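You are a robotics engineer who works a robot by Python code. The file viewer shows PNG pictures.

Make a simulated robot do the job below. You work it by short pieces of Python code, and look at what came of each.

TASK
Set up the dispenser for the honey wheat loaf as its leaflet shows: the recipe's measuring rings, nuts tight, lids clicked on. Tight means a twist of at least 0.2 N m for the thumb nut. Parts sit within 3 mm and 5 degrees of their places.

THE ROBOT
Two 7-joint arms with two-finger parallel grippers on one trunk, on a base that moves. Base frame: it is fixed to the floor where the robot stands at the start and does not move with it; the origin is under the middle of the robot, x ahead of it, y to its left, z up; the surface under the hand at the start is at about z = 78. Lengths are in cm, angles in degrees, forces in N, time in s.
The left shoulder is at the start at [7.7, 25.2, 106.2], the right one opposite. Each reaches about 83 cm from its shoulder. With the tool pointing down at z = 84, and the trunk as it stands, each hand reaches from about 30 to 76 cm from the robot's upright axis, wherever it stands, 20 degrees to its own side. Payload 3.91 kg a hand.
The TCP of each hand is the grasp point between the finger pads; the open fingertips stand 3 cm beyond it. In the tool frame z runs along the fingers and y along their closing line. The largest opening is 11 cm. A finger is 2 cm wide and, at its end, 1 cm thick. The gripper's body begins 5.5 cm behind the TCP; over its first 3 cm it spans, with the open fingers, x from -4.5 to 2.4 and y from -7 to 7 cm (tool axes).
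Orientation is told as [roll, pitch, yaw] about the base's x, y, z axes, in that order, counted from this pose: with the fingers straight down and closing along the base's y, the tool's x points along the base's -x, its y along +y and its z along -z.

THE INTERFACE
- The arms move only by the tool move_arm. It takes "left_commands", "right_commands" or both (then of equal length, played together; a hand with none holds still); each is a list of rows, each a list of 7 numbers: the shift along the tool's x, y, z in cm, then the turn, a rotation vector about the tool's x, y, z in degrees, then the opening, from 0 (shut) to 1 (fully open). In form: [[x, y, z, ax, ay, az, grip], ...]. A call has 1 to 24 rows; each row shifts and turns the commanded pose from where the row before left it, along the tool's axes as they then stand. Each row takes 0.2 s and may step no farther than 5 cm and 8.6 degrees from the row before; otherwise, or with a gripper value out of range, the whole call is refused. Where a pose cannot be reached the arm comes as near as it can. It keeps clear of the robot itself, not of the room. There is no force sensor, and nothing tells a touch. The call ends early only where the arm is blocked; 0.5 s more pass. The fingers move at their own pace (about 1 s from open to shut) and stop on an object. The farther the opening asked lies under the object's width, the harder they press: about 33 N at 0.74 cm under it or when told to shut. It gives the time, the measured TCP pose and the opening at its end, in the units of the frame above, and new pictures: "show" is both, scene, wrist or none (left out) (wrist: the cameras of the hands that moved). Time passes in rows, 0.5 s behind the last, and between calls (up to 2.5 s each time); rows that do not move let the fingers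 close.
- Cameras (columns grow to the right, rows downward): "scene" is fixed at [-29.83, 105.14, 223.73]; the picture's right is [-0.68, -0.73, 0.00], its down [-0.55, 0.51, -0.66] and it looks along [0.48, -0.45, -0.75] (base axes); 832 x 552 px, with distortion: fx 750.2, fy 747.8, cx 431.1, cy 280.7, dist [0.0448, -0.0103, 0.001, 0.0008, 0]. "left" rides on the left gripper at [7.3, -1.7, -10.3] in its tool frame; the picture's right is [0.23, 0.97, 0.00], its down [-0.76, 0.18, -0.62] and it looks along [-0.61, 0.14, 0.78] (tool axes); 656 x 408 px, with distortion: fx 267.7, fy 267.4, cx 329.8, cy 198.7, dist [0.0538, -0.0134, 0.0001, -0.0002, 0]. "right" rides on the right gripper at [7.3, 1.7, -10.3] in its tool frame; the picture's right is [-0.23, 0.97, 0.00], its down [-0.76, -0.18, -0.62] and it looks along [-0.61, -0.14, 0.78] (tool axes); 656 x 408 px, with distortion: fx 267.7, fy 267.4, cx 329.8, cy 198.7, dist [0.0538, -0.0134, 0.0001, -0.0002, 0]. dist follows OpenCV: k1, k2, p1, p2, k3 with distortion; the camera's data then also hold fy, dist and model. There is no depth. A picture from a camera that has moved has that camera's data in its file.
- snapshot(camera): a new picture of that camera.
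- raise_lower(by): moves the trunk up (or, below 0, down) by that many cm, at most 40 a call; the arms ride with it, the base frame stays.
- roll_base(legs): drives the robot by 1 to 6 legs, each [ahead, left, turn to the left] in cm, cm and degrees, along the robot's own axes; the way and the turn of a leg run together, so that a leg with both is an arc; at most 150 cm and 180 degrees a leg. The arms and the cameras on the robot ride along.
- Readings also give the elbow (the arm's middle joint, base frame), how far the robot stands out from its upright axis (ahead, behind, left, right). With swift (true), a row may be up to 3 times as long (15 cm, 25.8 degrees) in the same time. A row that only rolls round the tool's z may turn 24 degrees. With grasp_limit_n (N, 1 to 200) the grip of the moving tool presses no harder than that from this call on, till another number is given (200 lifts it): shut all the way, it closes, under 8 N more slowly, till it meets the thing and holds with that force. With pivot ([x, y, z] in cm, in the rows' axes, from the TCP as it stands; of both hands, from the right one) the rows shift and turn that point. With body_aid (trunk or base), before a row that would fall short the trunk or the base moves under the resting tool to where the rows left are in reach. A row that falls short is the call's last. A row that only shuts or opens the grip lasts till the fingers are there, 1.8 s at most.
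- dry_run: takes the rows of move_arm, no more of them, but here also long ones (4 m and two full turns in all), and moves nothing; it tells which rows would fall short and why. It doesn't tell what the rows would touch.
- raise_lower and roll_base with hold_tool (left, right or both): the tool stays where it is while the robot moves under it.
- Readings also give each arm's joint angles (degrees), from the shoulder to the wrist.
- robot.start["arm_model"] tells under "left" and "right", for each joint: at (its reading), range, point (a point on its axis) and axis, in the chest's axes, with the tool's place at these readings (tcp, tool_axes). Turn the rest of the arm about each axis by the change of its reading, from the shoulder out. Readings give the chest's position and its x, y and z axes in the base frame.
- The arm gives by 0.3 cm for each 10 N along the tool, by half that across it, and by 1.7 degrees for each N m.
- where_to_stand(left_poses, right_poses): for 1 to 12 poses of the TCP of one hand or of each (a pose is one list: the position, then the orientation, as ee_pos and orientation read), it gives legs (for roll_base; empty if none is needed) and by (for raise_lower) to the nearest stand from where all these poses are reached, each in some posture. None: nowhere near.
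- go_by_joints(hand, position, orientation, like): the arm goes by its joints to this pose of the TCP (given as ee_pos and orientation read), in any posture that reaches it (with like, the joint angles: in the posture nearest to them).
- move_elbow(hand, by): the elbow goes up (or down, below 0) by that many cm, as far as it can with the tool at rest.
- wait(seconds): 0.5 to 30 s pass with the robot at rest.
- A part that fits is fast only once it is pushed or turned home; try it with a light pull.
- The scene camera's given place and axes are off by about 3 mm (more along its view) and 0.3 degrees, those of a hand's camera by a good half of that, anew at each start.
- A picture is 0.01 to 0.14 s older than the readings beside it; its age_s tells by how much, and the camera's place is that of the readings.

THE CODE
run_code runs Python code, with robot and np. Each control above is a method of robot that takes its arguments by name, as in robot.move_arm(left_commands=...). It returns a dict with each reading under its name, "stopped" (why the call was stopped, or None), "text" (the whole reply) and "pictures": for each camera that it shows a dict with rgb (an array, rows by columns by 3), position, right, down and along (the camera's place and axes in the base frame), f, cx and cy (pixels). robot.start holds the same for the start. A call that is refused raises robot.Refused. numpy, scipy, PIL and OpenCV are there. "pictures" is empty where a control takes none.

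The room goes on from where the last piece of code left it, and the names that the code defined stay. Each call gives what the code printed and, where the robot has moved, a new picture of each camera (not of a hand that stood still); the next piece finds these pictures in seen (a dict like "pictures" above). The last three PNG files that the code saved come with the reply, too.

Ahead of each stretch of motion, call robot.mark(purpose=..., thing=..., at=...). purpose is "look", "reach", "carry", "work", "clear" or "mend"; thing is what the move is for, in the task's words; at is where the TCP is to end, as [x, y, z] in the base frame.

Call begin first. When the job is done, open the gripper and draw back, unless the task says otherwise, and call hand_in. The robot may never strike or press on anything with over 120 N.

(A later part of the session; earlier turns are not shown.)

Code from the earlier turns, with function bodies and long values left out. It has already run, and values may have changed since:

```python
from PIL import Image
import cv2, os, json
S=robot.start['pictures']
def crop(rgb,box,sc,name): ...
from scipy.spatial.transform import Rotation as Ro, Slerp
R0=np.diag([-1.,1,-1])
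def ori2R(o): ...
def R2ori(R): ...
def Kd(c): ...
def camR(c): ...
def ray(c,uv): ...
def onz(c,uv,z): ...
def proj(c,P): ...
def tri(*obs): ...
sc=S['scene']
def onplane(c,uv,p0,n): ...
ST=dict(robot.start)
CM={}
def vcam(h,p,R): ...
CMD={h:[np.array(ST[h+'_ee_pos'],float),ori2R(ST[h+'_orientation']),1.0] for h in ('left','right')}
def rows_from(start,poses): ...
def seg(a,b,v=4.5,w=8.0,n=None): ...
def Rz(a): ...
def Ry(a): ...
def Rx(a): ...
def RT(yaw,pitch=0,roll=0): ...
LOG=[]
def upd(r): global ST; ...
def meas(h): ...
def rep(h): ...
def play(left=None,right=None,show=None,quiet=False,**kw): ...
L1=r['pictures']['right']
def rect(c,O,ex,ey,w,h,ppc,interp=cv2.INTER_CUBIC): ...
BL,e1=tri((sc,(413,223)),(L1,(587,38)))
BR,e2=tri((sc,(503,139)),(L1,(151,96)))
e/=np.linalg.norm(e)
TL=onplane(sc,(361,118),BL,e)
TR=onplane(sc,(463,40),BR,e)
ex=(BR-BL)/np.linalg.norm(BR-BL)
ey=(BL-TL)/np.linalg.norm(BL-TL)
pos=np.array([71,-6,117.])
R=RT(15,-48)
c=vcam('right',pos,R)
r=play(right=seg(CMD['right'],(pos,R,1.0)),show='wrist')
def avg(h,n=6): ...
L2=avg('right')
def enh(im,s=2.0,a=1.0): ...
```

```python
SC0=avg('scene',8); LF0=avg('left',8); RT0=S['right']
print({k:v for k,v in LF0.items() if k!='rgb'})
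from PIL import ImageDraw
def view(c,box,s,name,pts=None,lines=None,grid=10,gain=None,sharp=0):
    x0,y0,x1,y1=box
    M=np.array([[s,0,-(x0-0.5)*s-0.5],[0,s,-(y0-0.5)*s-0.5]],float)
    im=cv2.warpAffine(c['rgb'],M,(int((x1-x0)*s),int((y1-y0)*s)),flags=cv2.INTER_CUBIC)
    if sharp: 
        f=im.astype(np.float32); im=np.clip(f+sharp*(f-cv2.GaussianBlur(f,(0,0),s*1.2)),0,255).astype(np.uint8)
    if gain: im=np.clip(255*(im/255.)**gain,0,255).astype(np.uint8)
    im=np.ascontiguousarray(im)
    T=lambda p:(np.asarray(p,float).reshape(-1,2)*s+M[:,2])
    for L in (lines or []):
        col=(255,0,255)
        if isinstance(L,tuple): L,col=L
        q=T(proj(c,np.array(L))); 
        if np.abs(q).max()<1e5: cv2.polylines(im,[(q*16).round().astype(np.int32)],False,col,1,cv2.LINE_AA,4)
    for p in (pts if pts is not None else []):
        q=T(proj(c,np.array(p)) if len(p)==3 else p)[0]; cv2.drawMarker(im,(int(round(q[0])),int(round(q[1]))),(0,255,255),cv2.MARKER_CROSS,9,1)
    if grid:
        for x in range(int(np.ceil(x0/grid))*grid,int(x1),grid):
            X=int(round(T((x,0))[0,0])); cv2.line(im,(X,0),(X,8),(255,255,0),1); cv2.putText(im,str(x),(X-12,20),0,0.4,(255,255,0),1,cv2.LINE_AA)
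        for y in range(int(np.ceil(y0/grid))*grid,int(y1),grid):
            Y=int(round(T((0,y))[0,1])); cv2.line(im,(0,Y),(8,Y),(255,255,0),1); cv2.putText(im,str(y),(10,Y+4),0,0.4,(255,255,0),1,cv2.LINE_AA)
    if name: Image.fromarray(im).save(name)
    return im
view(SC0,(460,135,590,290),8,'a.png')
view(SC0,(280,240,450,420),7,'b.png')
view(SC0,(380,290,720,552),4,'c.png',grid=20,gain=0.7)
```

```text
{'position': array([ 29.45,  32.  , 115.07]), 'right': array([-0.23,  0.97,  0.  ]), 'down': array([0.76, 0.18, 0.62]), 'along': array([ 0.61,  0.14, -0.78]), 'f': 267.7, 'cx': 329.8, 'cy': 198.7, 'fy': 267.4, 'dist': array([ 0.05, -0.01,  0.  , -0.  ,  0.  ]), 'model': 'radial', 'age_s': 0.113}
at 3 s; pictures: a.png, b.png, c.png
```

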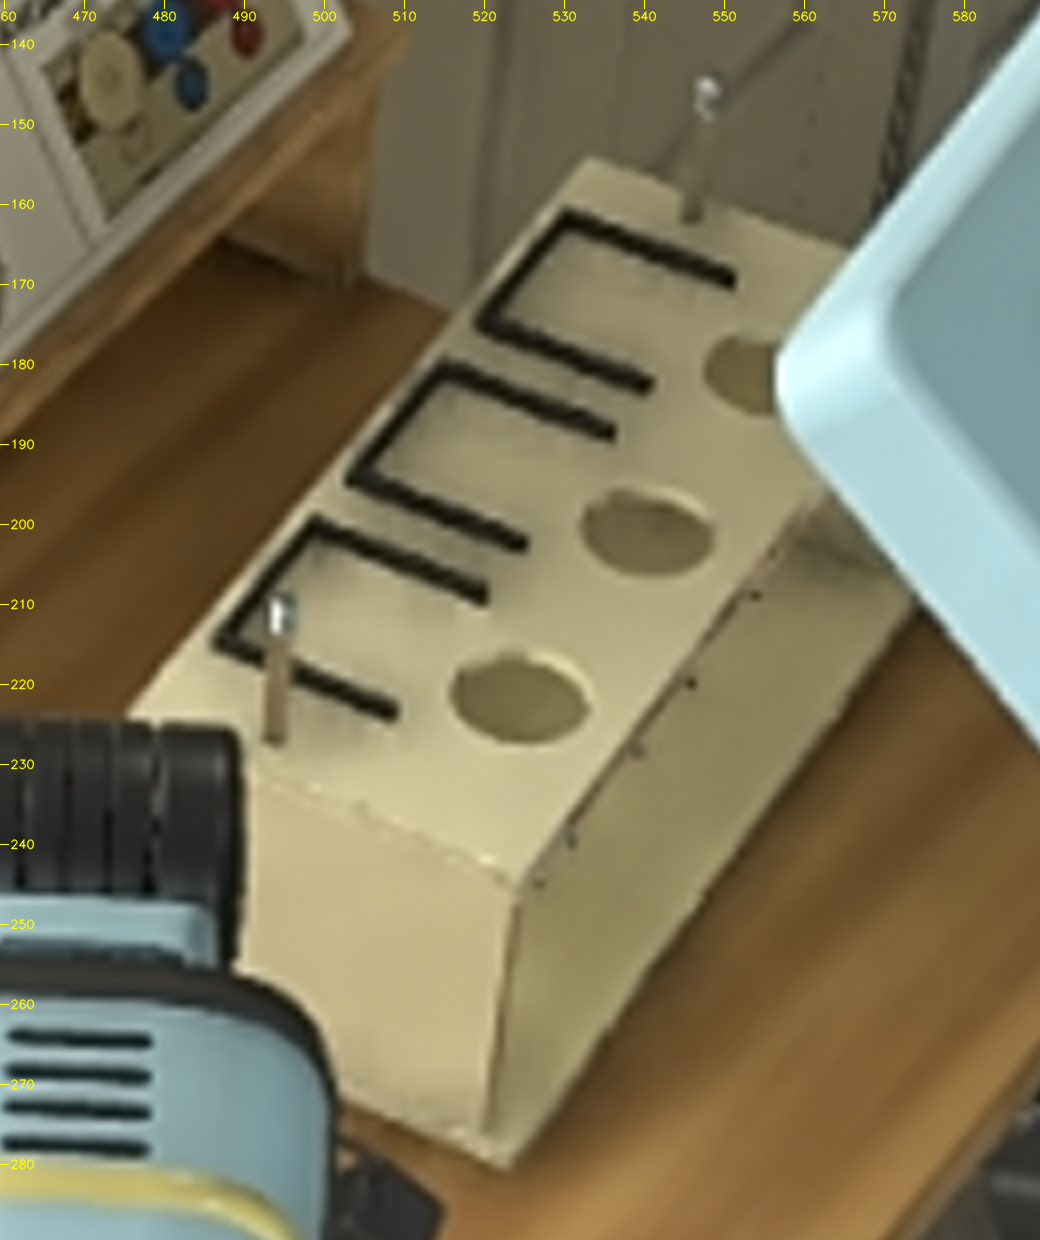

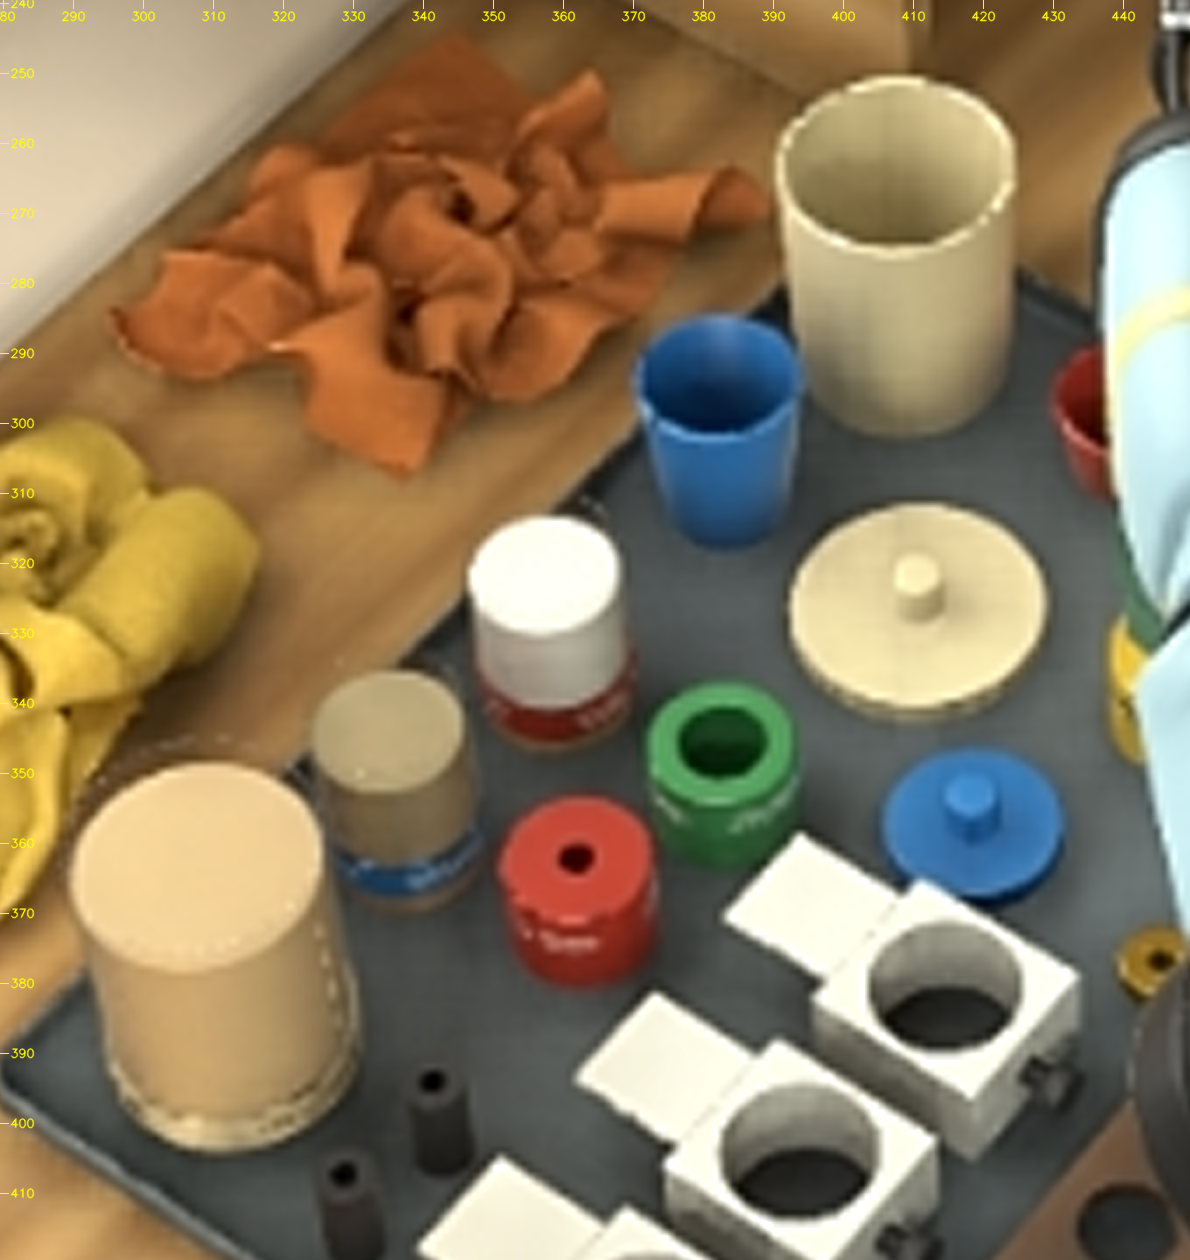

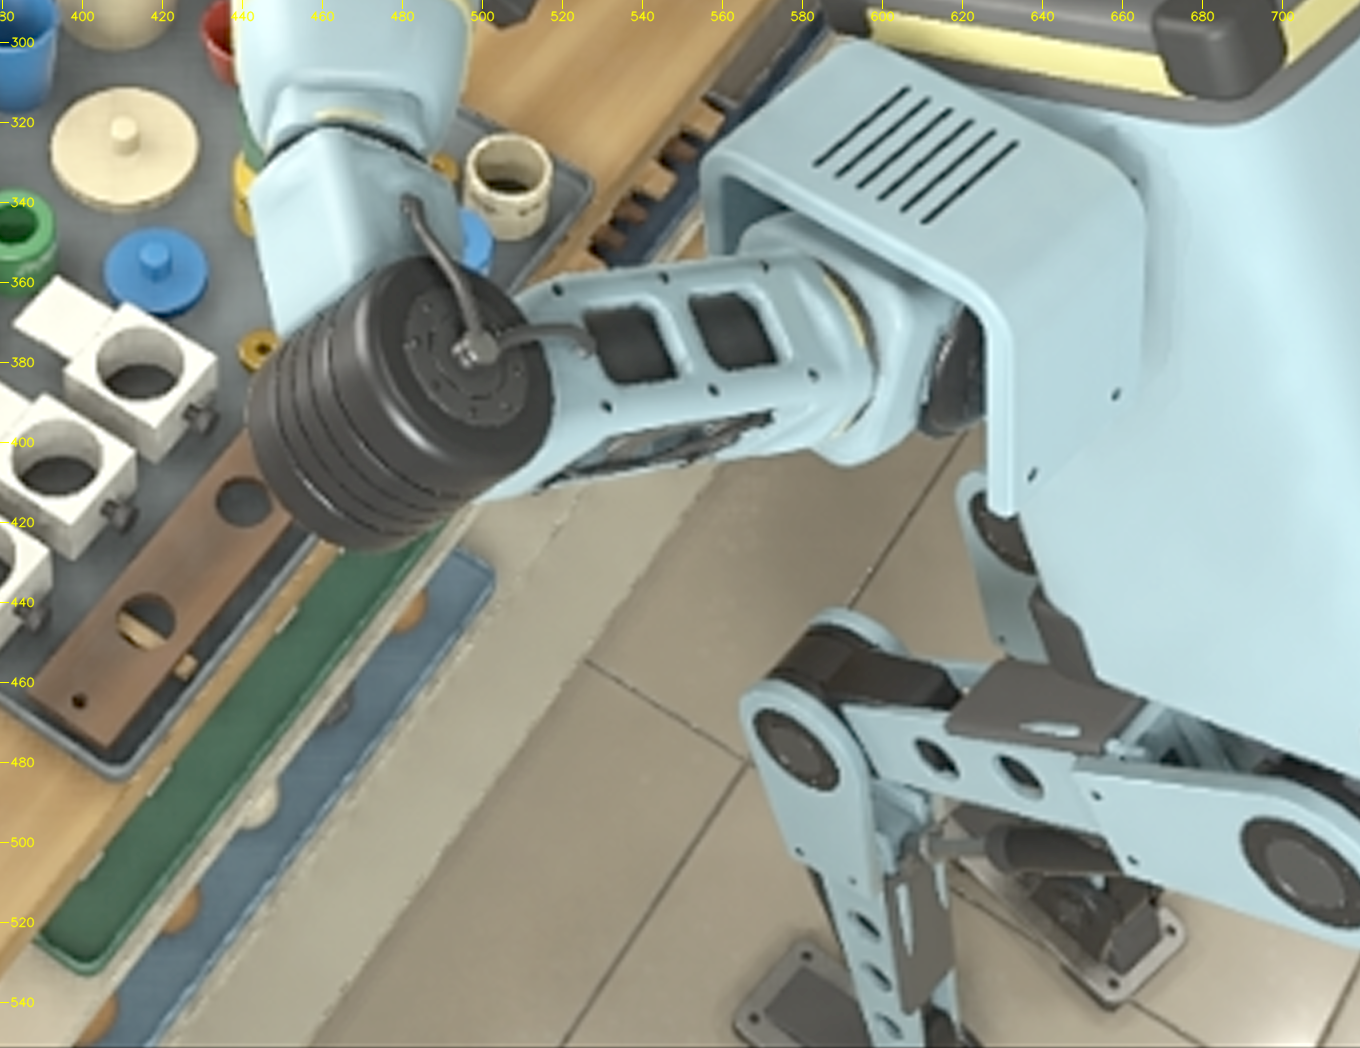

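```python
def cp(X,Y,x0,y0,s): return (x0-0.5+(X+.5)/s,y0-0.5+(Y+.5)/s)
A=lambda X,Y:cp(X,Y,460,135,8); B=lambda X,Y:cp(X,Y,60,0,4)
TH=11.0
def tb(P): return np.asarray(P,float)@Rz(TH)
def bt(P): return np.asarray(P,float)@Rz(TH).T
for n,a,b in [('FLt',(518,893),(1025,305)),('BLt',(127,712),(1255,741)),('studb',(273,740),(1155,640)),('studt',(280,602),(1167,770)),('h1',(520,697),(864,564)),('FLb',(511,1166),(1024,163)),('g1a',(395,712),(1022,608)),('g1b',(486,594),(832,703))]:
    P,e_=tri((SC0,A(*a)),(RT0,B(*b))); print(n,P,tb(P),e_)
for n,a in [('BRt',(590,156)),('stud2',(691,216)),('h2',(647,531)),('stud1',(273,740)),('BLt',(127,712)),('FL',(518,893))]:
    P=onz(SC0,A(*a),91); print(n,P,tb(P))
C=lambda X,Y:cp(X,Y,280,240,7); D=lambda X,Y:cp(X,Y,130,0,3); E=lambda X,Y:cp(X,Y,380,290,4); F=lambda X,Y:cp(X,Y,270,230,4)
obs={'red ring':(C(576,857),D(814,622)),'green ring':(C(722,742),D(694,605)),'cream lid':(C(917,572),D(501,577)),'blue lid':(C(971,793),D(625,463)),
'slide1':(C(946,986),D(801,392)),'slide2':(C(800,1152),D(978,397)),'slide3':(F(409,798),D(1158,400)),'nut1':(C(1160,960),D(661,274)),
'cream ring':(E(509,170),D(164,105)),'spacerB':(C(343,1173),D(1086,603)),'plate hole L':(E(79,701),D(1307,151)),'plate h3':(E(146,622),D(1151,146)),'plate h2':(E(244,501),D(910,141)),
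'yeast':(C(389,731),D(820,745)),'tail1':(C(724,915),D(812,538))}
for n,(a,b) in obs.items():
    P,e_=tri((SC0,a),(LF0,b)); print(n,P,tb(P),e_)
print('table edge',tb(onz(SC0,[E(0,975),E(660,100),E(560,250)],78)))
for z in (0,40,45,50): print('knee',z,onz(SC0,E(742,700),z),onz(SC0,E(840,608),z))
print('foot',onz(SC0,[E(735,1020),E(805,943)],1), 'shelf foot',tb(onz(SC0,[E(300,1047),E(716,465)],0)),tb(onz(SC0,[E(300,1047),E(716,465)],20)))
```

```text
FLt [48.5   1.28 91.32] [47.85 -8.   91.32] [0.35 1.02]
BLt [61.67  4.84 91.86] [61.46 -7.01 91.86] [0.48 1.03]
studb [57.43  2.65 92.21] [56.88 -8.36 92.21] [0.51 1.19]
studt [57.7   2.56 97.78] [57.13 -8.49 97.78] [0.75 1.97]
h1 [53.26 -4.04 92.71] [ 51.51 -14.13  92.71] [0.3  0.79]
FLb [47.48  1.04 79.28] [46.81 -8.04 79.28] [0.23 0.54]
g1a [55.25 -0.46 92.97] [ 54.14 -10.99  92.97] [0.4  0.99]
g1b [56.66 -6.11 93.39] [ 54.46 -16.81  93.39] [0.45 1.08]
BRt [ 70.97 -27.12  91.  ] [ 64.5  -40.16  91.  ]
stud2 [ 66.45 -27.23  91.  ] [ 60.04 -39.41  91.  ]
h2 [ 56.86 -14.21  91.  ] [ 53.11 -24.79  91.  ]
stud1 [58.39  1.66 91.  ] [57.64 -9.51 91.  ]
BLt [62.41  4.13 91.  ] [62.05 -7.86 91.  ]
FL [48.61  1.   91.  ] [47.91 -8.3  91.  ]
red ring [53.59 49.11 82.86] [61.97 37.99 82.86] [0.54 0.79]
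green ring [53.87 42.64 82.91] [61.01 31.58 82.91] [0.5  0.75]
cream lid [55.3  32.65 81.87] [60.52 21.49 81.87] [1.03 1.59]
blue lid [47.37 37.36 81.64] [53.63 27.63 81.64] [0.59 0.98]
slide1 [41.7  43.6  82.85] [49.25 34.85 82.85] [0.36 0.65]
slide2 [40.3  51.02 82.71] [49.3  42.4  82.71] [0.27 0.48]
slide3 [38.85 58.48 82.61] [49.3  49.99 82.61] [0.33 0.58]
nut1 [38.95 36.8  80.55] [45.26 28.69 80.55] [0.01 0.02]
cream ring [36.92 18.8  83.25] [39.83 11.41 83.25] [0.02 0.07]
spacerB [49.29 61.97 82.81] [60.21 51.43 82.81] [0.53 0.77]
plate hole L [29.59 59.   80.46] [40.3  52.27 80.46] [0.09 0.19]
plate h3 [30.62 53.35 80.43] [40.24 46.52 80.43] [0.09 0.19]
plate h2 [32.35 44.51 80.63] [40.25 37.52 80.63] [0.02 0.04]
yeast [60.   51.48 85.44] [68.72 39.09 85.44] [0.91 1.27]
tail1 [48.65 47.   82.76] [56.73 36.86 82.76] [0.41 0.64]
table edge [[35.21 65.36 78.  ]
 [37.03 -2.42 78.  ]
 [35.99 11.06 78.  ]]
knee 0 [26.35 -6.58  0.  ] [ 26.29 -19.02  -0.  ]
knee 40 [16.3  13.39 40.  ] [16.25  3.18 40.  ]
knee 45 [15.05 15.89 45.  ] [15.    5.96 45.  ]
knee 50 [13.79 18.38 50.  ] [13.75  8.73 50.  ]
foot [[ 9.42 14.5   1.  ]
 [ 9.68  6.    1.  ]] shelf foot [[ 37.35  33.1    0.  ]
 [ 37.33 -29.7    0.  ]] [[ 33.19  39.87  20.  ]
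 [ 33.17 -17.31  20.  ]]
at 3 s; pictures: none, as the robot has not moved
```

```python
AM=robot.start['arm_model']
def rotm(ax,a):
    x,y,z=ax; K=np.array([[0,-z,y],[z,0,-x],[-y,x,0]]); return np.eye(3)+np.sin(a)*K+(1-np.cos(a))*K@K
def fkc(h,q,full=False):
    m=AM[h]; R=np.eye(3); t=np.zeros(3); pts=[]; axs=[]
    for i in range(7):
        ax=np.array(m['axis'][i]); ax=ax/np.linalg.norm(ax); p=np.array(m['point'][i])
        pts.append(R@p+t); axs.append(R@ax)
        Q=rotm(ax,np.radians(q[i]-m['at'][i])); t=t+R@(p-Q@p); R=R@Q
    T=np.array(m['tool_axes']).T
    out=(R@np.array(m['tcp'])+t,R@T)
    return out+(np.array(pts),np.array(axs)) if full else out
def chest(st=None):
    st=st or ST; return np.array(st['chest position']),np.array(st['chest axes']).T
cp0,cR0=chest(robot.start)
for h in ('left','right'):
    p,R=fkc(h,ST[h+'_joint angles']); c0,c1=chest(); print(c0+c1@p,R2ori(c1@R),ST[h+'_ee_pos'],ST[h+'_orientation'])
def ik(h,p,R,ch,q0,it=60,cen=0.02):
    c0,c1=ch; p=c1.T@(np.array(p)-c0); R=c1.T@R; q=np.array(q0,float); rg=np.array(AM[h]['range'])
    mid=rg.mean(1); half=(rg[:,1]-rg[:,0])/2
    for k in range(it):
        a,B_,pts,axs=fkc(h,q,True)
        err=np.r_[(p-a)/20,Ro.from_matrix(R@B_.T).as_rotvec()]
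        J=np.vstack([np.cross(axs,a-pts).T/20,axs.T])
        Jp=J.T@np.linalg.inv(J@J.T+0.003*np.eye(6))
        u=(q-mid)/half; g=-u**7/half*100*cen*(k<it-8)*10
        dq=Jp@err+(np.eye(7)-np.linalg.pinv(J)@J)@g
        dq*=min(1,0.4/np.abs(dq).max())
        q=np.clip(q+np.degrees(dq),rg[:,0],rg[:,1])
    a,B_=fkc(h,q)
    return q,np.linalg.norm(p-a),np.degrees(np.linalg.norm(Ro.from_matrix(R@B_.T).as_rotvec())),np.min(np.minimum(q-rg[:,0],rg[:,1]-q))
def chest_at(x,y,hd,dz=0):
    return bt([x,y,0])+Rz(TH+hd)@cp0+[0,0,dz],Rz(TH+hd)@cR0
TG={'slide3':(49.3,50,82,0),'slide1':(49.3,35,82,0),'creamring':(40,11.4,83,0),'bluering':(40,18,83,0),'spacerB':(60.2,51.4,84,0),'plate':(40.3,37.5,82,90),'nut2':(45,13,82,0),'bighop':(68,48,88,0),'bighop_up':(66,45,100,0),
'st1':(57.5,-14,96,4),'st3':(59,-32,96,4),'stud2':(59.4,-38,102,4),'lid3':(59,-32,112,4),'plateP':(58.3,-23,100,94)}
q0=ST['left_joint angles']
for b in [(10,-18,-11),(8,-16,-20),(5,-14,-25),(12,-20,-5),(3,-12,-35)]:
    ch=chest_at(*b); print(b,'shoulder',tb(ch[0]+ch[1]@[2,25.2,0]))
    for n,t in TG.items():
        q,ep,er,mg=ik('left',bt(t[:3]),RT(TH+t[3]),ch,q0)
        print('   %-10s'%n,q.round(),round(ep,1),round(er,1),round(mg))
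w=robot.where_to_stand(left_poses=[[*bt(t[:3]),0,0,TH+t[3]] for n,t in TG.items() if n not in('slide1','bluering')]); print(w['text'])
```

```text
[ 36.74  33.78 104.79] [0.05 0.02 0.04] [36.85, 33.77, 104.8] [0.1, 0.1, 0.2]
[ 71.04  -5.93 117.  ] [  0.05 -47.81  15.09] [71.06, -6.0, 117.21] [0.0, -47.9, 14.9]
(10, -18, -11) shoulder [ 22.46   5.22 106.27]
   slide3     [-28.  68.  66.  81.  79. -92. -17.] 0.0 0.0 23
   slide1     [-33.  65.  65. 113.  80. -93.  11.] 0.0 0.0 22
   creamring  [-29.  73.  51. 144.  77. -93.  64.] 7.0 13.2 0
   bluering   [-37.  61.  64. 144.  78. -95.  44.] 3.6 6.9 0
   spacerB    [ -0.  98.  11.  54. 108. -77. -24.] 0.0 0.0 38
   plate      [-40.  49.  74. 120.  79. -94.  91.] 0.0 0.0 21
   nut2       [-18.  79.  40. 144.  77. -90.  60.] 1.3 2.3 0
   bighop     [101.  69. -44.  38.  65. -99. -25.] 0.0 0.0 16
   bighop_up  [  2. 114.  16.  51. 116. -91. -18.] 0.0 0.0 24
   st1        [-35. 145.  78. 112. 108. -84.  89.] 0.0 0.0 2
   st3        [-44. 147.  87.  92. 103. -89.  98.] 19.2 24.3 0
   stud2      [-38. 147.  88.  84. 110. -91.  98.] 26.3 32.1 0
   lid3       [-27. 147.  88.  80. 120. -97.  90.] 20.9 26.6 0
   plateP     [-28. 147.  75.  99. 117. -82. 172.] 9.0 8.4 0
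(8, -16, -20) shoulder [ 23.94   4.98 106.27]
   slide3     [-36.  58.  76.  83.  78. -93. -18.] 0.0 0.0 22
   slide1     [-38.  54.  73. 115.  79. -94.  10.] 0.0 0.0 21
   creamring  [-38.  60.  61. 144.  76. -95.  62.] 8.3 15.9 0
   bluering   [-42.  48.  69. 144.  77. -95.  42.] 4.7 8.9 0
   spacerB    [-17.  78.  58.  58.  79. -93. -23.] 0.0 0.0 22
   plate      [-43.  38.  78. 121.  79. -94.  90.] 0.0 0.0 21
   nut2       [-33.  67.  56. 144.  76. -93.  59.] 2.6 4.8 0
   bighop     [ -3. 100.  15.  44. 110. -82. -23.] 0.0 0.0 33
   bighop_up  [  32.   97.   15.   56.   87. -106.  -14.] 0.0 0.0 9
   st1        [-29. 137.  71. 115. 109. -82.  91.] 0.0 0.0 10
   st3        [-44. 147.  86.  89. 103. -90.  97.] 13.5 16.9 0
   stud2      [-39. 147.  88.  80. 108. -93.  96.] 21.3 25.5 0
   lid3       [ -28.  147.   87.   77.  118. -100.   90.] 16.0 20.3 0
   plateP     [-22. 147.  66. 100. 120. -79. 172.] 4.4 4.3 0
(5, -14, -25) shoulder [ 22.71   5.51 106.27]
   slide3     [-37.  55.  78.  83.  78. -93. -17.] 0.0 0.0 22
   slide1     [-39.  51.  74. 114.  79. -94.  11.] 0.0 0.0 21
   creamring  [-38.  60.  62. 144.  76. -95.  64.] 7.3 13.8 0
   bluering   [-42.  47.  70. 144.  78. -95.  45.] 4.0 7.6 0
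   spacerB    [-22.  75.  65.  56.  77. -93. -22.] 0.0 0.0 22
   plate      [-43.  35.  79. 121.  79. -94.  92.] 0.0 0.0 21
   nut2       [-34.  65.  58. 144.  77. -93.  60.] 1.6 2.9 0
   bighop     [  3.  96.  18.  41. 102. -86. -23.] 0.0 0.0 29
   bighop_up  [  12.   90.   50.   53.   72. -113.  -16.] 0.0 0.0 2
   st1        [-26. 134.  66. 112. 110. -82.  89.] 0.0 0.0 13
   st3        [-44. 147.  85.  84. 103. -91.  93.] 11.4 13.8 0
   stud2      [-40. 147.  87.  73. 107. -95.  92.] 19.8 22.8 0
   lid3       [ -29.  147.   86.   72.  116. -102.   87.] 14.7 18.0 0
   plateP     [-23. 147.  64.  96. 120. -80. 172.] 2.5 2.7 0
(12, -20, -5) shoulder [ 21.97   4.39 106.27]
   slide3     [-19.  75.  55.  78.  80. -91. -19.] 0.0 0.0 24
   slide1     [-27.  71.  58. 111.  80. -92.  10.] 0.0 0.0 23
   creamring  [-21.  78.  43. 144.  77. -92.  62.] 6.3 11.6 0
   bluering   [-34.  66.  60. 144.  78. -94.  42.] 2.7 5.1 0
   spacerB    [ 83.  76. -38.  49.  75. -94. -26.] 0.0 0.0 21
   plate      [-37.  56.  71. 118.  79. -94.  90.] 0.0 0.0 21
   nut2       [ -3.  85.  23. 144.  78. -86.  58.] 0.5 0.9 0
   bighop     [-41. 121.  44.  30. 122. -82. -30.] 0.0 0.0 25
   bighop_up  [-12. 119.  30.  46. 117. -92. -21.] 0.0 0.0 23
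   st1        [-37. 147.  81. 112. 107. -85.  88.] 1.5 2.4 0
   st3        [-44. 147.  88.  95. 104. -88.  99.] 21.5 27.9 0
   stud2      [-37. 147.  88.  88. 111. -88.  99.] 28.1 35.3 0
   lid3       [-25. 147.  89.  83. 122. -94.  90.] 22.6 29.5 0
   plateP     [-29. 147.  77. 101. 116. -81. 172.] 11.2 11.6 0
(3, -12, -35) shoulder [ 23.83   4.14 106.27]
   slide3     [-41.  44.  84.  81.  77. -94. -20.] 0.0 0.0 21
   slide1     [-42.  39.  79. 113.  79. -94.   8.] 0.0 0.0 21
   creamring  [-43.  44.  69. 144.  76. -96.  59.] 7.8 15.0 0
   bluering   [-45.  32.  75. 144.  78. -96.  40.] 4.0 7.7 0
   spacerB    [-33.  65.  81.  54.  74. -95. -25.] 0.0 0.0 20
   plate      [-45.  24.  83. 119.  79. -94.  88.] 0.0 0.0 21
   nut2       [-40.  51.  66. 144.  76. -94.  56.] 2.1 4.0 0
   bighop     [-21.  80.  73.  40.  71. -98. -25.] 0.0 0.0 17
   bighop_up  [ -38.   80.  109.   52.   62. -115.  -20.] 0.7 2.1 0
   st1        [-13. 125.  50. 116. 111. -79.  89.] 0.0 0.0 22
   st3        [-41. 147.  80.  85. 105. -89.  93.] 2.7 3.4 0
   stud2      [-39. 147.  85.  71. 106. -96.  91.] 11.9 13.8 0
   lid3       [ -27.  147.   82.   71.  115. -104.   87.] 7.2 9.0 0
   plateP     [-11. 145.  46. 100. 126. -74. 172.] 0.0 2.3 0
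legs: None
by: None
at 3 s; pictures: scene
```

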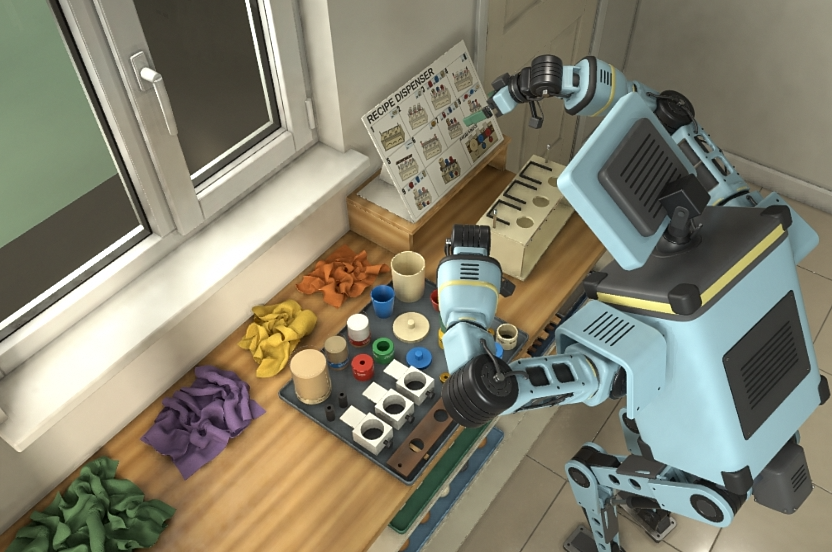

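```python
def fkz(h):
    # joint axes and points at q=0
    p,R,pts,axs=fkc(h,np.zeros(7),True); return p,R,pts,axs
Z={h:fkz(h) for h in ('left','right')}
for h in Z: print(h,Z[h][0],'\n',Z[h][1],'\n',Z[h][2],'\n',Z[h][3])
```

```text
left [  2.   25.2 -83. ] 
 [[-1. -0. -0.]
 [-0.  1.  0.]
 [ 0.  0. -1.]] 
 [[  2.    18.2    0.  ]
 [  2.    25.2    0.  ]
 [  2.    25.2   -9.98]
 [  5.    25.2  -33.28]
 [  2.    25.2  -43.11]
 [  2.01  25.2  -64.  ]
 [  2.    25.19 -69.5 ]] 
 [[ 0. -1.  0.]
 [ 1.  0.  0.]
 [-0. -0.  1.]
 [-0. -1. -0.]
 [ 0. -0.  1.]
 [ 0. -1. -0.]
 [ 0. -0.  1.]]
right [  1.97 -25.19 -83.  ] 
 [[-1. -0. -0.]
 [-0.  1.  0.]
 [ 0.  0. -1.]] 
 [[  2.   -18.2    0.  ]
 [  2.   -25.2    0.  ]
 [  2.   -25.2   -9.98]
 [  4.99 -25.19 -33.28]
 [  1.98 -25.2  -43.12]
 [  1.98 -25.2  -64.  ]
 [  1.98 -25.2  -69.5 ]] 
 [[ 0. -1.  0.]
 [-1.  0.  0.]
 [-0.  0. -1.]
 [ 0. -1. -0.]
 [-0.  0. -1.]
 [ 0. -1. -0.]
 [-0.  0. -1.]]
at 3 s; pictures: none, as the robot has not moved
```

```python
UP=np.array([3,0,-33.28]); FO=np.array([-3,0,-30.72])
SW=np.radians(np.arange(-180,180,4.))
def ikall(h,p,R,ch,sg6=None,sw=SW):
    s=1 if h=='left' else -1
    c0,c1=ch; p=c1.T@(np.array(p)-c0); R=c1.T@R
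    Sh=np.array([2,25.2*s,0]); W=p-19*R[:,2]-Sh; d=np.linalg.norm(W)
    a,b=np.linalg.norm(UP),np.linalg.norm(FO)
    if d>a+b-1e-3 or d<5: return None
    q4=np.arccos((d*d-a*a-b*b)/(2*a*b))+np.arctan2(3,33.28)+np.arctan2(3,30.72)
    R4=rotm((0,-1,0),q4); w0=UP+R4@FO; w0/=np.linalg.norm(w0)
    B0=np.array([w0,[0,1,0],np.cross(w0,[0,1,0])]).T
    w=W/d; up=c1.T@[0,0,1]; n0=np.cross(w,up); n0/=np.linalg.norm(n0); n1=np.cross(w,n0)
    n=np.cos(sw)[:,None]*n0+np.sin(sw)[:,None]*n1
    Rs=np.stack([np.tile(w,(len(sw),1)),n,np.cross(w,n)],2)@B0.T
    e=Ro.from_matrix(Rs).as_euler('YXZ',degrees=True)
    qa=np.c_[-e[:,0],s*e[:,1],s*e[:,2]]; qb=np.c_[qa[:,0]+180,180-qa[:,1],qa[:,2]+180]
    Rw=np.transpose(Rs@R4,(0,2,1))@(R@R0.T)
    e=Ro.from_matrix(Rw).as_euler('ZYZ',degrees=True)
    wa=np.c_[s*e[:,0],-e[:,1],s*e[:,2]]; wb=np.c_[wa[:,0]+180,-wa[:,1],wa[:,2]+180]
    out=[]
    for qq in (qa,qb):
        for ww in ((wa,wb) if sg6 is None else ((wa,) if sg6<0 else (wb,))):
            out.append(np.c_[qq,np.full(len(sw),np.degrees(q4)),ww])
    Q=(np.array(out)+180)%360-180
    rg=np.array(AM[h]['range']); M=np.minimum(Q-rg[:,0],rg[:,1]-Q)
    El=c0+(Sh+Rs@UP)@c1.T
    return Q,M,El,d
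def best(h,p,R,ch,sg6=-1,j7=False):
    o=ikall(h,p,R,ch,sg6)
    if o is None: return -99,None,None,99
    Q,M,El,d=o; m=(M if j7 else M[...,:6]).min(2); m=np.minimum(m,(63.5-d)*5); m2=m+0.01*M[...,[0,1,2,4,5]].min(2)
    i,j=np.unravel_index(m2.argmax(),m.shape); return m[i,j],Q[i,j],El[j],d
import warnings; warnings.filterwarnings('ignore')
print(best('left',*meas('left'),chest()))
res=[]
for hd in (0,-10,-20,-30,-40):
  for x in (0,4,8,12):
    for y in (-28,-24,-20,-16,-12,-8):
      for dz in (0,8):
        ch=chest_at(x,y,hd,dz)
        ms=[best('left',bt(t[:3]),RT(TH+t[3]),ch)[0] for t in TG.values()]
        res.append((min(ms),x,y,hd,dz,np.round(ms).astype(int).tolist()))
res.sort(reverse=True); print(list(TG))
for r_ in res[:15]: print(r_)
for r_ in [r for r in res if r[4]==0][:8]: print(r_)
```

```text
(np.float64(19.439493569124295), array([ 23.62, 119.78,  29.59, 124.56, 124.77, -87.96,  44.22]), array([ 13.05,  53.34, 123.26]), np.float64(35.15394002893849))
['slide3', 'slide1', 'creamring', 'bluering', 'spacerB', 'plate', 'nut2', 'bighop', 'bighop_up', 'st1', 'st3', 'stud2', 'lid3', 'plateP']
(np.float64(-2.9590658911939727), 0, -8, -30, 8, [37, 33, -3, 0, 21, 24, 7, 6, 25, 32, 29, 3, 17, 31])
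(np.float64(-3.5827579463767165), 8, -16, -10, 8, [48, 36, -4, 0, 15, 27, 6, 1, 20, 35, 22, 8, 19, 32])
(np.float64(-3.8000594311267832), 4, -12, -20, 8, [39, 33, -4, -1, 20, 24, 6, 6, 24, 34, 28, 9, 21, 31])
(np.float64(-4.669994138593324), 8, -12, -10, 8, [46, 30, -4, -2, 29, 20, 5, 14, 32, 36, 14, -5, 10, 31])
(np.float64(-6.456076448321085), 0, -8, -40, 8, [36, 34, -6, -2, 17, 27, 3, 5, 24, 30, 34, 26, 20, 29])
(np.float64(-6.592639819473817), 12, -16, 0, 8, [53, 33, -4, -1, 20, 24, 6, 6, 24, 36, 8, -7, 6, 25])
(np.float64(-7.195709787499027), 12, -20, -40, 8, [21, 38, -7, 3, -1, 43, 0, -2, 17, -2, 22, 28, 18, 9])
(np.float64(-7.63146192906521), 12, -20, -10, 8, [44, 36, -8, -1, 12, 30, 2, 2, 21, 25, 30, 19, 22, 32])
(np.float64(-8.072632746746763), 4, -12, -30, 8, [34, 33, -8, -3, 19, 26, 2, 8, 27, 29, 35, 30, 21, 30])
(np.float64(-8.460704762984221), 8, -16, -20, 8, [37, 34, -8, -3, 18, 27, 1, 7, 26, 27, 35, 25, 22, 31])
(np.float64(-8.56948732860792), 0, -8, -30, 0, [39, 29, -9, -6, 26, 19, 2, 8, 19, 26, 26, -3, 4, 24])
(np.float64(-9.269264987158238), 8, -16, -10, 0, [42, 31, -9, -5, 19, 23, 1, 3, 14, 27, 21, 5, 14, 24])
(np.float64(-9.336125946869686), 4, -8, -30, 8, [36, 27, -9, -7, 34, 19, 0, 22, 35, 33, 35, 16, 22, 32])
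(np.float64(-9.513785504397617), 4, -12, -20, 0, [39, 29, -10, -6, 25, 20, 1, 8, 18, 26, 27, 2, 9, 24])
(np.float64(-9.550995812395911), 4, -12, -40, 8, [41, 35, -10, -3, 13, 31, 0, 5, 24, 20, 34, 29, 19, 28])
(np.float64(-8.56948732860792), 0, -8, -30, 0, [39, 29, -9, -6, 26, 19, 2, 8, 19, 26, 26, -3, 4, 24])
(np.float64(-9.269264987158238), 8, -16, -10, 0, [42, 31, -9, -5, 19, 23, 1, 3, 14, 27, 21, 5, 14, 24])
(np.float64(-9.513785504397617), 4, -12, -20, 0, [39, 29, -10, -6, 25, 20, 1, 8, 18, 26, 27, 2, 9, 24])
(np.float64(-10.496270342795668), 12, -16, 0, 0, [45, 29, -9, -6, 25, 20, 1, 8, 18, 29, 8, -10, 1, 24])
(np.float64(-11.413334407853085), 4, -16, -30, 0, [38, 36, -11, -4, 8, 30, -1, -3, 8, 25, 28, 23, 13, 23])
(np.float64(-12.535500163521533), 0, -8, -40, 0, [39, 30, -13, -7, 22, 22, -2, 8, 18, 27, 27, 19, 13, 22])
(np.float64(-13.389152695398536), 12, -20, -40, 0, [28, 37, -13, -2, 3, 39, -6, 0, 11, 1, 24, 22, 11, 13])
(np.float64(-13.894891515479117), 12, -20, -10, 0, [40, 32, -14, -7, 17, 26, -4, 5, 15, 27, 28, 18, 14, 25])
at 3 s; pictures: none, as the robot has not moved
```

```python
for st,c in ((robot.start,S['right']),(LOG[0],LOG[0]['pictures']['right']),(LOG[1],LOG[1]['pictures']['right']),(robot.snapshot(camera='right'),None)):
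    if c is None: c=st['pictures']['right']; print(st['text'])
    if 'right_ee_pos' not in st: st=ST
    R=ori2R(st['right_orientation']); print(st['right_ee_pos'],st['right_orientation'],c['position'],R.T@(c['position']-np.array(st['right_ee_pos'])),Ro.from_matrix(camR(c)@R@CM['right'][1].T).as_rotvec(degrees=True))
print(open('now.json').read()[:1500])
print(sorted(os.listdir('pics'))[-6:])
TG2=dict(TG); 
res=[]
def tgR(n,t):
    if n in('creamring','bluering'): return RT(TH+t[3],20)
    return RT(TH+t[3])
for hd in (-10,-15,-20,-25,-30):
  for x in (0,2,4,6,8):
    for y in (-18,-16,-14,-12,-10,-8):
      for dz in (0,8,12):
        ch=chest_at(x,y,hd,dz)
        ms=[best('left',bt(t[:3]),tgR(n,t),ch)[0] for n,t in TG.items()]
        res.append((round(float(min(ms)),1),x,y,hd,dz,np.round(ms).astype(int).tolist()))
res.sort(reverse=True); print(list(TG))
for dz in (0,8,12):
    for r_ in [r for r in res if r[4]==dz][:5]: print(r_)
```

```text
[49.73, 2.48, 107.2] [-0.1, 0.0, 0.0] [ 42.43   4.08 117.5 ] [  7.3    1.58 -10.3 ] [0. 0. 0.]
[70.53, -11.22, 106.54] [0.4, -27.7, 18.9] [ 59.44 -13.25 112.18] [  7.25   1.74 -10.16] [ 0.18 -0.06  0.07]
[71.06, -6.0, 117.21] [0.0, -47.9, 14.9] [ 58.41  -7.53 118.64] [  7.4    1.77 -10.32] [-0.11 -0.16  0.06]
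taken
[71.06, -6.0, 117.21] [0.0, -47.9, 14.9] [ 58.41  -7.53 118.64] [  7.4    1.77 -10.32] [-0.11 -0.16  0.06]
{"scene": "pics/037_scene", "right": "pics/037_right", "left": "pics/037_left"}
['037_right.json', '037_right.png', '037_scene.json', '037_scene.png', '038_right.json', '038_right.png']
['slide3', 'slide1', 'creamring', 'bluering', 'spacerB', 'plate', 'nut2', 'bighop', 'bighop_up', 'st1', 'st3', 'stud2', 'lid3', 'plateP']
(2.1, 0, -10, -30, 0, [39, 32, 5, 8, 19, 23, 2, 2, 13, 25, 28, 4, 10, 24])
(1.6, 2, -12, -25, 0, [39, 32, 4, 7, 18, 23, 2, 2, 13, 26, 28, 7, 13, 24])
(1.4, 4, -14, -20, 0, [39, 32, 4, 7, 17, 24, 1, 2, 12, 26, 28, 9, 14, 25])
(1.0, 8, -16, -10, 0, [42, 31, 3, 7, 19, 23, 1, 3, 14, 27, 21, 5, 14, 24])
(0.7, 6, -14, -15, 0, [40, 30, 3, 6, 23, 21, 1, 6, 17, 26, 24, 5, 11, 24])
(6.1, 2, -10, -25, 8, [37, 33, 9, 11, 21, 24, 6, 7, 25, 33, 32, 6, 20, 31])
(5.9, 4, -12, -20, 8, [39, 33, 8, 11, 20, 24, 6, 6, 24, 34, 28, 9, 21, 31])
(4.2, 6, -12, -15, 8, [42, 31, 8, 10, 25, 22, 6, 10, 29, 35, 21, 4, 17, 31])
(4.1, 6, -14, -15, 8, [43, 34, 8, 11, 18, 25, 6, 4, 22, 34, 25, 11, 22, 31])
(3.9, 2, -10, -30, 8, [36, 33, 6, 9, 20, 25, 4, 8, 26, 33, 35, 17, 21, 31])
(7.6, 2, -8, -30, 12, [36, 33, 10, 12, 23, 25, 8, 11, 33, 37, 35, 11, 25, 35])
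(7.1, 4, -10, -25, 12, [39, 33, 9, 12, 23, 25, 7, 11, 34, 37, 33, 14, 25, 35])
(6.9, 8, -14, -15, 12, [45, 34, 9, 12, 20, 27, 7, 9, 31, 35, 26, 13, 24, 35])
(6.9, 6, -12, -20, 12, [41, 34, 9, 12, 22, 26, 7, 10, 33, 36, 29, 17, 25, 35])
(6.5, 6, -10, -20, 12, [40, 31, 9, 11, 29, 23, 6, 17, 39, 38, 26, 9, 23, 35])
at 3 s; pictures: none, as the robot has not moved
```

```python
chF=chest_at(4,-12,-20,8)
box=bt(np.array([[47.9,-8,92],[61.5,-7,92],[64,-39,92],[50,-40.5,92],[47,-8,79],[49,-40.5,79],[57.5,-14,112],[59,-32,108],[58.3,-23,96]]))
for pt,yaw,pit in [((42,-43,105),55,-50),((42,-43,105),55,-58),((41,-42,106),50,-55),((41,-40,106),48,-52)]:
    R=RT(TH+yaw,pit); p=bt(pt); c=vcam('right',p,R)
    print(pt,yaw,pit,'cam',tb(c['position']),proj(c,box).round().astype(int).tolist())
    for ch in (chest(),chF): print('   ',best('right',p,R,ch,sg6=1,j7=True))
    print(robot.dry_run(right_commands=rows_from(CMD['right'],seg(CMD['right'],(p,R,1.0))))['text'])
```

```text
(42, -43, 105) 55 -50 cam [ 33.39 -52.33 106.03] [[439, 99], [372, 129], [196, 108], [246, 34], [430, 14], [221, -152], [390, 235], [295, 232], [332, 138]]
    (np.float64(38.52927251942924), array([-10.24, 100.84,  55.8 , 105.47, -44.18,  62.89, 133.11]), array([ 14.89, -57.43, 111.32]), np.float64(43.57456741833649))
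    (np.float64(19.578241479812107), array([-31.28, 115.41,  64.67, 124.42, -57.91,  36.7 , 148.79]), array([ 20.81, -68.13, 120.58]), np.float64(35.218904900868786))
right hand would fall short: row 6, 7, 8, 9 (row 6: joint 7 at its end (1 is at the shoulder); short by 4.1 cm and 6.0 degrees; another posture of the arm reaches the last pose; with body_aid the robot looks for a place from which the rows are in reach)
(42, -43, 105) 55 -58 cam [ 33.38 -52.35 104.27] [[438, 65], [367, 97], [181, 83], [231, 5], [432, -35], [187, -237], [384, 207], [292, 210], [326, 111]]
    (np.float64(37.896162057460515), array([ -8.33,  98.07,  51.49, 106.1 , -37.6 ,  57.82, 126.56]), array([ 13.74, -57.83, 110.14]), np.float64(43.31325877886734))
    (np.float64(19.010707088246647), array([101.3 ,  67.54, -64.17, 124.99, -69.46,  45.68, 152.51]), array([ 19.82, -68.81, 110.05]), np.float64(34.95285304493268))
right hand would fall short: row 6, 7, 8, 9 (row 6: joint 7 at its end (1 is at the shoulder); short by 4.0 cm and 6.0 degrees; another posture of the arm reaches the last pose; with body_aid the robot looks for a place from which the rows are in reach)
(41, -42, 106) 50 -55 cam [ 31.58 -50.58 105.93] [[450, 65], [379, 100], [192, 87], [225, 7], [442, -34], [187, -209], [394, 211], [295, 209], [333, 112]]
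    (np.float64(32.356090888667495), array([ 10.97,  98.2 ,  35.05, 111.64, -43.43,  55.17, 137.23]), array([ 12.41, -57.9 , 111.17]), np.float64(40.97160059719208))
    (np.float64(13.632601516396448), array([-27.92, 112.55,  61.36, 130.37, -64.23,  28.97, 158.26]), array([ 19.05, -68.69, 120.58]), np.float64(32.39086081075691))
right hand would fall short: row 6, 7, 8, 9 (row 6: joint 7 at its end (1 is at the shoulder); short by 1.8 cm and 2.0 degrees; another posture of the arm reaches the last pose; with body_aid the robot looks for a place from which the rows are in reach)
(41, -40, 106) 48 -52 cam [ 31.3  -48.23 106.59] [[452, 72], [381, 109], [187, 95], [208, 11], [443, -26], [174, -196], [396, 222], [288, 219], [331, 121]]
    (np.float64(28.656856243173422), array([ 22.15, 104.89,  21.43, 115.34, -41.76,  49.26, 140.23]), array([ 12.22, -57.09, 115.02]), np.float64(39.35486293374034))
    (np.float64(11.203224496039411), array([ -7.46, 124.56,  38.42, 132.8 , -57.83,  16.8 , 160.26]), array([ 20.52, -65.5 , 128.48]), np.float64(31.210382693242074))
right hand would fall short: row 7, 8, 9 (row 7: joint 7 at its end (1 is at the shoulder); short by 3.8 cm and 5.0 degrees; another posture of the arm reaches the last pose; with body_aid the robot looks for a place from which the rows are in reach)
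at 3 s; pictures: scene
```

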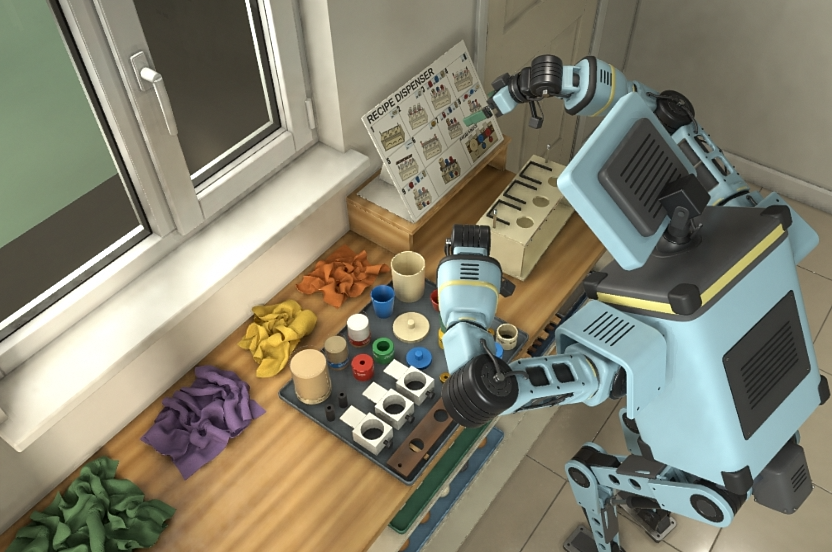

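```python
def margin_branch(h,p,R,ch,sg6,cond=None):
    o=ikall(h,p,R,ch,sg6)
    if o is None: return -99,None,None
    Q,M,El,d=o; m=M.min(2)
    if cond is not None: m=np.where(cond(Q),m,-99)
    i,j=np.unravel_index(m.argmax(),m.shape); return m[i,j],Q[i,j],El[j]
res=[]
tgt=bt([58.3,-23,96])
for az in (20,25,30,35,40,45,50,55):
  for dist in (28,32,36):
    for cz in (100,104,108,112):
      for off in (0,10):
       for row in (90,130):
        cpos=np.array([58.3-dist*np.cos(np.radians(az)),-23-dist*np.sin(np.radians(az)),cz]); el=np.degrees(np.arctan2(cz-96,dist))
        pit=-(90-el-(38-np.degrees(np.arctan((198-row)/267.))))
        R=RT(TH+az-off+5,pit); p=bt(cpos)-R@CM['right'][0]
        m,q,E_=margin_branch('right',p,R,chF,1,lambda Q:Q[...,6]<0)
        if m>6: res.append((az,dist,cz,off,row,round(pit),round(m),tb(p).round(),q.round()))
for r_ in res[::max(1,len(res)//40)]: print(r_)
```

```text
(20, 28, 108, 0, 90, -51, 6, array([ 44., -29., 107.]), array([ 164.,   31., -120.,  138., -131.,   40.,  -90.]))
(20, 28, 112, 0, 90, -44, 10, array([ 44., -29., 110.]), array([ 156.,   35., -104.,  134., -108.,   51., -113.]))
(20, 28, 112, 10, 130, -37, 13, array([ 44., -31., 108.]), array([ 155.,   33., -104.,  131., -102.,   59., -109.]))
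(25, 28, 108, 0, 90, -51, 8, array([ 45., -30., 107.]), array([ 161.,   35., -120.,  136., -127.,   35., -103.]))
(25, 28, 108, 10, 130, -43, 10, array([ 45., -32., 105.]), array([ 157.,   35., -115.,  134., -116.,   47., -106.]))
(25, 28, 112, 10, 90, -44, 12, array([ 45., -32., 110.]), array([ 157.,   38., -108.,  132., -108.,   51., -113.]))
(25, 32, 112, 10, 130, -40, 6, array([ 41., -34., 109.]), array([ 161.,   42., -110.,  138., -102.,   52., -116.]))
(30, 28, 100, 10, 130, -58, 7, array([ 46., -33., 101.]), array([ 140.,   43., -117.,  137., -155.,   43.,  -95.]))
(30, 28, 104, 10, 90, -58, 7, array([ 46., -33., 105.]), array([ 161.,   36., -131.,  137., -157.,   35.,  -78.]))
(30, 28, 108, 0, 130, -43, 13, array([ 45., -31., 105.]), array([ 153.,   39., -113.,  131., -106.,   39., -131.]))
(30, 28, 112, 0, 90, -44, 15, array([ 45., -31., 110.]), array([ 154.,   41., -106.,  129.,  -97.,   43., -137.]))
(30, 28, 112, 10, 130, -37, 17, array([ 46., -33., 108.]), array([ 152.,   39., -105.,  127.,  -96.,   53., -130.]))
(30, 32, 112, 10, 90, -47, 6, array([ 43., -35., 110.]), array([ 159.,   48., -110.,  138., -106.,   45., -123.]))
(35, 28, 100, 0, 130, -58, 12, array([ 46., -32., 101.]), array([ 145.,   44., -122.,  132., -150.,   23., -108.]))
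(35, 28, 104, 0, 90, -58, 11, array([ 46., -32., 105.]), array([ 158.,   40., -130.,  133., -150.,   17.,  -99.]))
(35, 28, 104, 10, 130, -50, 13, array([ 47., -34., 103.]), array([ 154.,   41., -123.,  131., -130.,   31., -112.]))
(35, 28, 108, 10, 90, -51, 13, array([ 47., -34., 107.]), array([ 155.,   43., -117.,  131., -117.,   34., -122.]))
(35, 28, 112, 0, 130, -37, 19, array([ 46., -33., 108.]), array([ 139.,   41.,  -92.,  124.,  -90.,   57., -153.]))
(35, 32, 100, 0, 130, -59, 6, array([ 43., -35., 101.]), array([ 149.,   51., -128.,  138., -154.,   21., -107.]))
(35, 32, 108, 0, 90, -53, 8, array([ 43., -35., 108.]), array([ 161.,   50., -123.,  136., -109.,   24., -138.]))
(35, 32, 108, 10, 130, -46, 9, array([ 44., -37., 106.]), array([ 159.,   48., -121.,  135., -108.,   36., -130.]))
(35, 32, 112, 10, 90, -47, 10, array([ 44., -37., 110.]), array([ 155.,   52., -108.,  134.,  -99.,   43., -137.]))
(35, 36, 112, 10, 130, -42, 7, array([ 40., -39., 109.]), array([ 161.,   57., -113.,  137.,  -92.,   45., -144.]))
(40, 28, 100, 10, 90, -66, 13, array([ 48., -35., 102.]), array([ 125.,   53., -102.,  131., -146.,   27., -122.]))
(40, 28, 104, 0, 130, -50, 18, array([ 47., -33., 103.]), array([ 150.,   43., -120.,  126., -103.,   22., -152.]))
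(40, 28, 108, 0, 90, -51, 13, array([ 47., -33., 107.]), array([ 155.,   44., -118.,  126.,  -90.,   24., -159.]))
(40, 28, 108, 10, 130, -43, 20, array([ 48., -35., 105.]), array([ 150.,   43., -112.,  124.,  -98.,   38., -146.]))
(40, 28, 112, 10, 90, -44, 21, array([ 48., -35., 110.]), array([ 145.,   45.,  -99.,  123.,  -93.,   47., -151.]))
(40, 32, 100, 0, 130, -59, 11, array([ 44., -36., 101.]), array([ 153.,   50., -134.,  133., -149.,   10., -114.]))
(40, 32, 104, 0, 90, -60, 11, array([ 44., -36., 105.]), array([ 156.,   53., -128.,  133., -115.,   12., -144.]))
(40, 32, 104, 10, 130, -52, 11, array([ 45., -38., 103.]), array([ 155.,   51., -126.,  133., -120.,   24., -131.]))
(40, 32, 108, 10, 90, -53, 11, array([ 45., -38., 108.]), array([ 157.,   53., -120.,  133., -106.,   28., -141.]))
(40, 32, 112, 0, 130, -40, 7, array([ 44., -36., 109.]), array([ 117.,   48.,  -65.,  127.,  -90.,   70., -165.]))
(40, 36, 100, 0, 90, -68, 6, array([ 41., -39., 103.]), array([ 152.,   65., -133.,  138., -146.,    5., -126.]))
(40, 36, 104, 0, 130, -54, 8, array([ 41., -38., 104.]), array([  -4.,  134.,   28.,  136., -120.,    1., -135.]))
(40, 36, 108, 10, 130, -48, 9, array([ 42., -40., 107.]), array([ 157.,   60., -119.,  135.,  -96.,   35., -153.]))
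(45, 28, 100, 0, 90, -66, 20, array([ 48., -34., 102.]), array([ 145.,   48., -125.,  124., -120.,    2., -147.]))
(45, 28, 100, 10, 130, -58, 20, array([ 49., -36., 101.]), array([ 145.,   46., -123.,  124., -134.,   15., -126.]))
(45, 28, 108, 10, 90, -51, 14, array([ 49., -36., 107.]), array([ 155.,   44., -119.,  122.,  -91.,   24., -158.]))
(45, 28, 112, 10, 130, -37, 8, array([ 49., -36., 108.]), array([ 126.,   43.,  -78.,  116.,  -91.,   66., -164.]))
(45, 32, 104, 10, 90, -60, 15, array([ 46., -39., 105.]), array([ 151.,   56., -123.,  129., -109.,   15., -150.]))
(45, 32, 108, 10, 130, -46, 7, array([ 46., -39., 106.]), array([ 138.,   54.,  -99.,  125.,  -91.,   43., -165.]))
(45, 36, 104, 10, 90, -61, 12, array([ 44., -42., 105.]), array([  -8.,  126.,   31.,  132., -132.,    1., -127.]))
at 3 s; pictures: none, as the robot has not moved
```

```python
robot.mark(purpose='reach',thing='slide (taking a stand between tray and dispenser)',at=[float(x) for x in bt([49.3,50,82])])
r=robot.raise_lower(by=9,hold_tool='both'); upd(r); print(r['text'])
cp0,cR0=chest()
cp0=cp0-np.r_[ST['robot x, y, heading'][:2],0]*0
res=[]
for hd in (-15,-20,-25,-30):
  for x in (2,4,6,8,10):
    for y in (-16,-14,-12,-10,-8):
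        ch=chest_at(x,y,hd,0)
        ms=[best('left',bt(t[:3]),tgR(n,t),ch)[0] for n,t in TG.items()]
        res.append((round(float(min(ms)),1),x,y,hd,np.round(ms).astype(int).tolist()))
res.sort(reverse=True); print(list(TG))
for r_ in res[:8]: print(r_)
```

```text
clock: 4.9
left_ee_pos: [36.76, 33.7, 104.77]
left_orientation: [0.1, 0.1, 0.2]
left_width: 11.0
left_joint angles: [2.8, 115.9, 28.8, 129.1, 111.3, -78.3, 48.3]
left_elbow: [14.45, 54.64, 128.93]
right_ee_pos: [71.02, -6.01, 116.96]
right_orientation: [-0.1, -48.0, 15.2]
right_width: 11.01
right_joint angles: [130.5, 17.7, -89.3, 70.9, -109.7, 63.0, -135.7]
right_elbow: [37.51, -32.47, 124.05]
trunk travel left (down, up): [-41.5, 9.9]
robot x, y, heading: [0.03, -0.17, 0.1]
stands out: [75.5, 28.5, 62.4, 39.2]
chest position: [4.08, 0.05, 116.09]
chest axes: [[0.9044, 0.0, -0.4267], [0.0, 1.0, 0.0], [0.4267, 0.0, 0.9044]]
['slide3', 'slide1', 'creamring', 'bluering', 'spacerB', 'plate', 'nut2', 'bighop', 'bighop_up', 'st1', 'st3', 'stud2', 'lid3', 'plateP']
(6.3, 6, -12, -20, [39, 33, 9, 11, 22, 24, 6, 8, 28, 37, 27, 7, 22, 36])
(6.0, 8, -14, -15, [43, 34, 9, 11, 19, 25, 6, 6, 25, 37, 24, 10, 21, 36])
(4.6, 4, -12, -30, [34, 34, 7, 10, 17, 27, 5, 5, 25, 33, 37, 23, 26, 35])
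(4.4, 6, -14, -25, [36, 35, 6, 10, 16, 27, 4, 5, 24, 32, 37, 26, 26, 36])
(4.2, 4, -10, -25, [37, 32, 9, 11, 24, 23, 6, 10, 29, 36, 29, 4, 19, 35])
(4.2, 2, -10, -30, [35, 35, 10, 12, 18, 26, 7, 4, 24, 37, 34, 9, 23, 35])
(3.9, 4, -10, -30, [35, 31, 6, 9, 24, 23, 4, 12, 31, 36, 36, 15, 25, 35])
(3.8, 10, -16, -15, [42, 34, 6, 9, 19, 26, 4, 7, 27, 32, 29, 16, 25, 36])
at 5 s; pictures: scene
```

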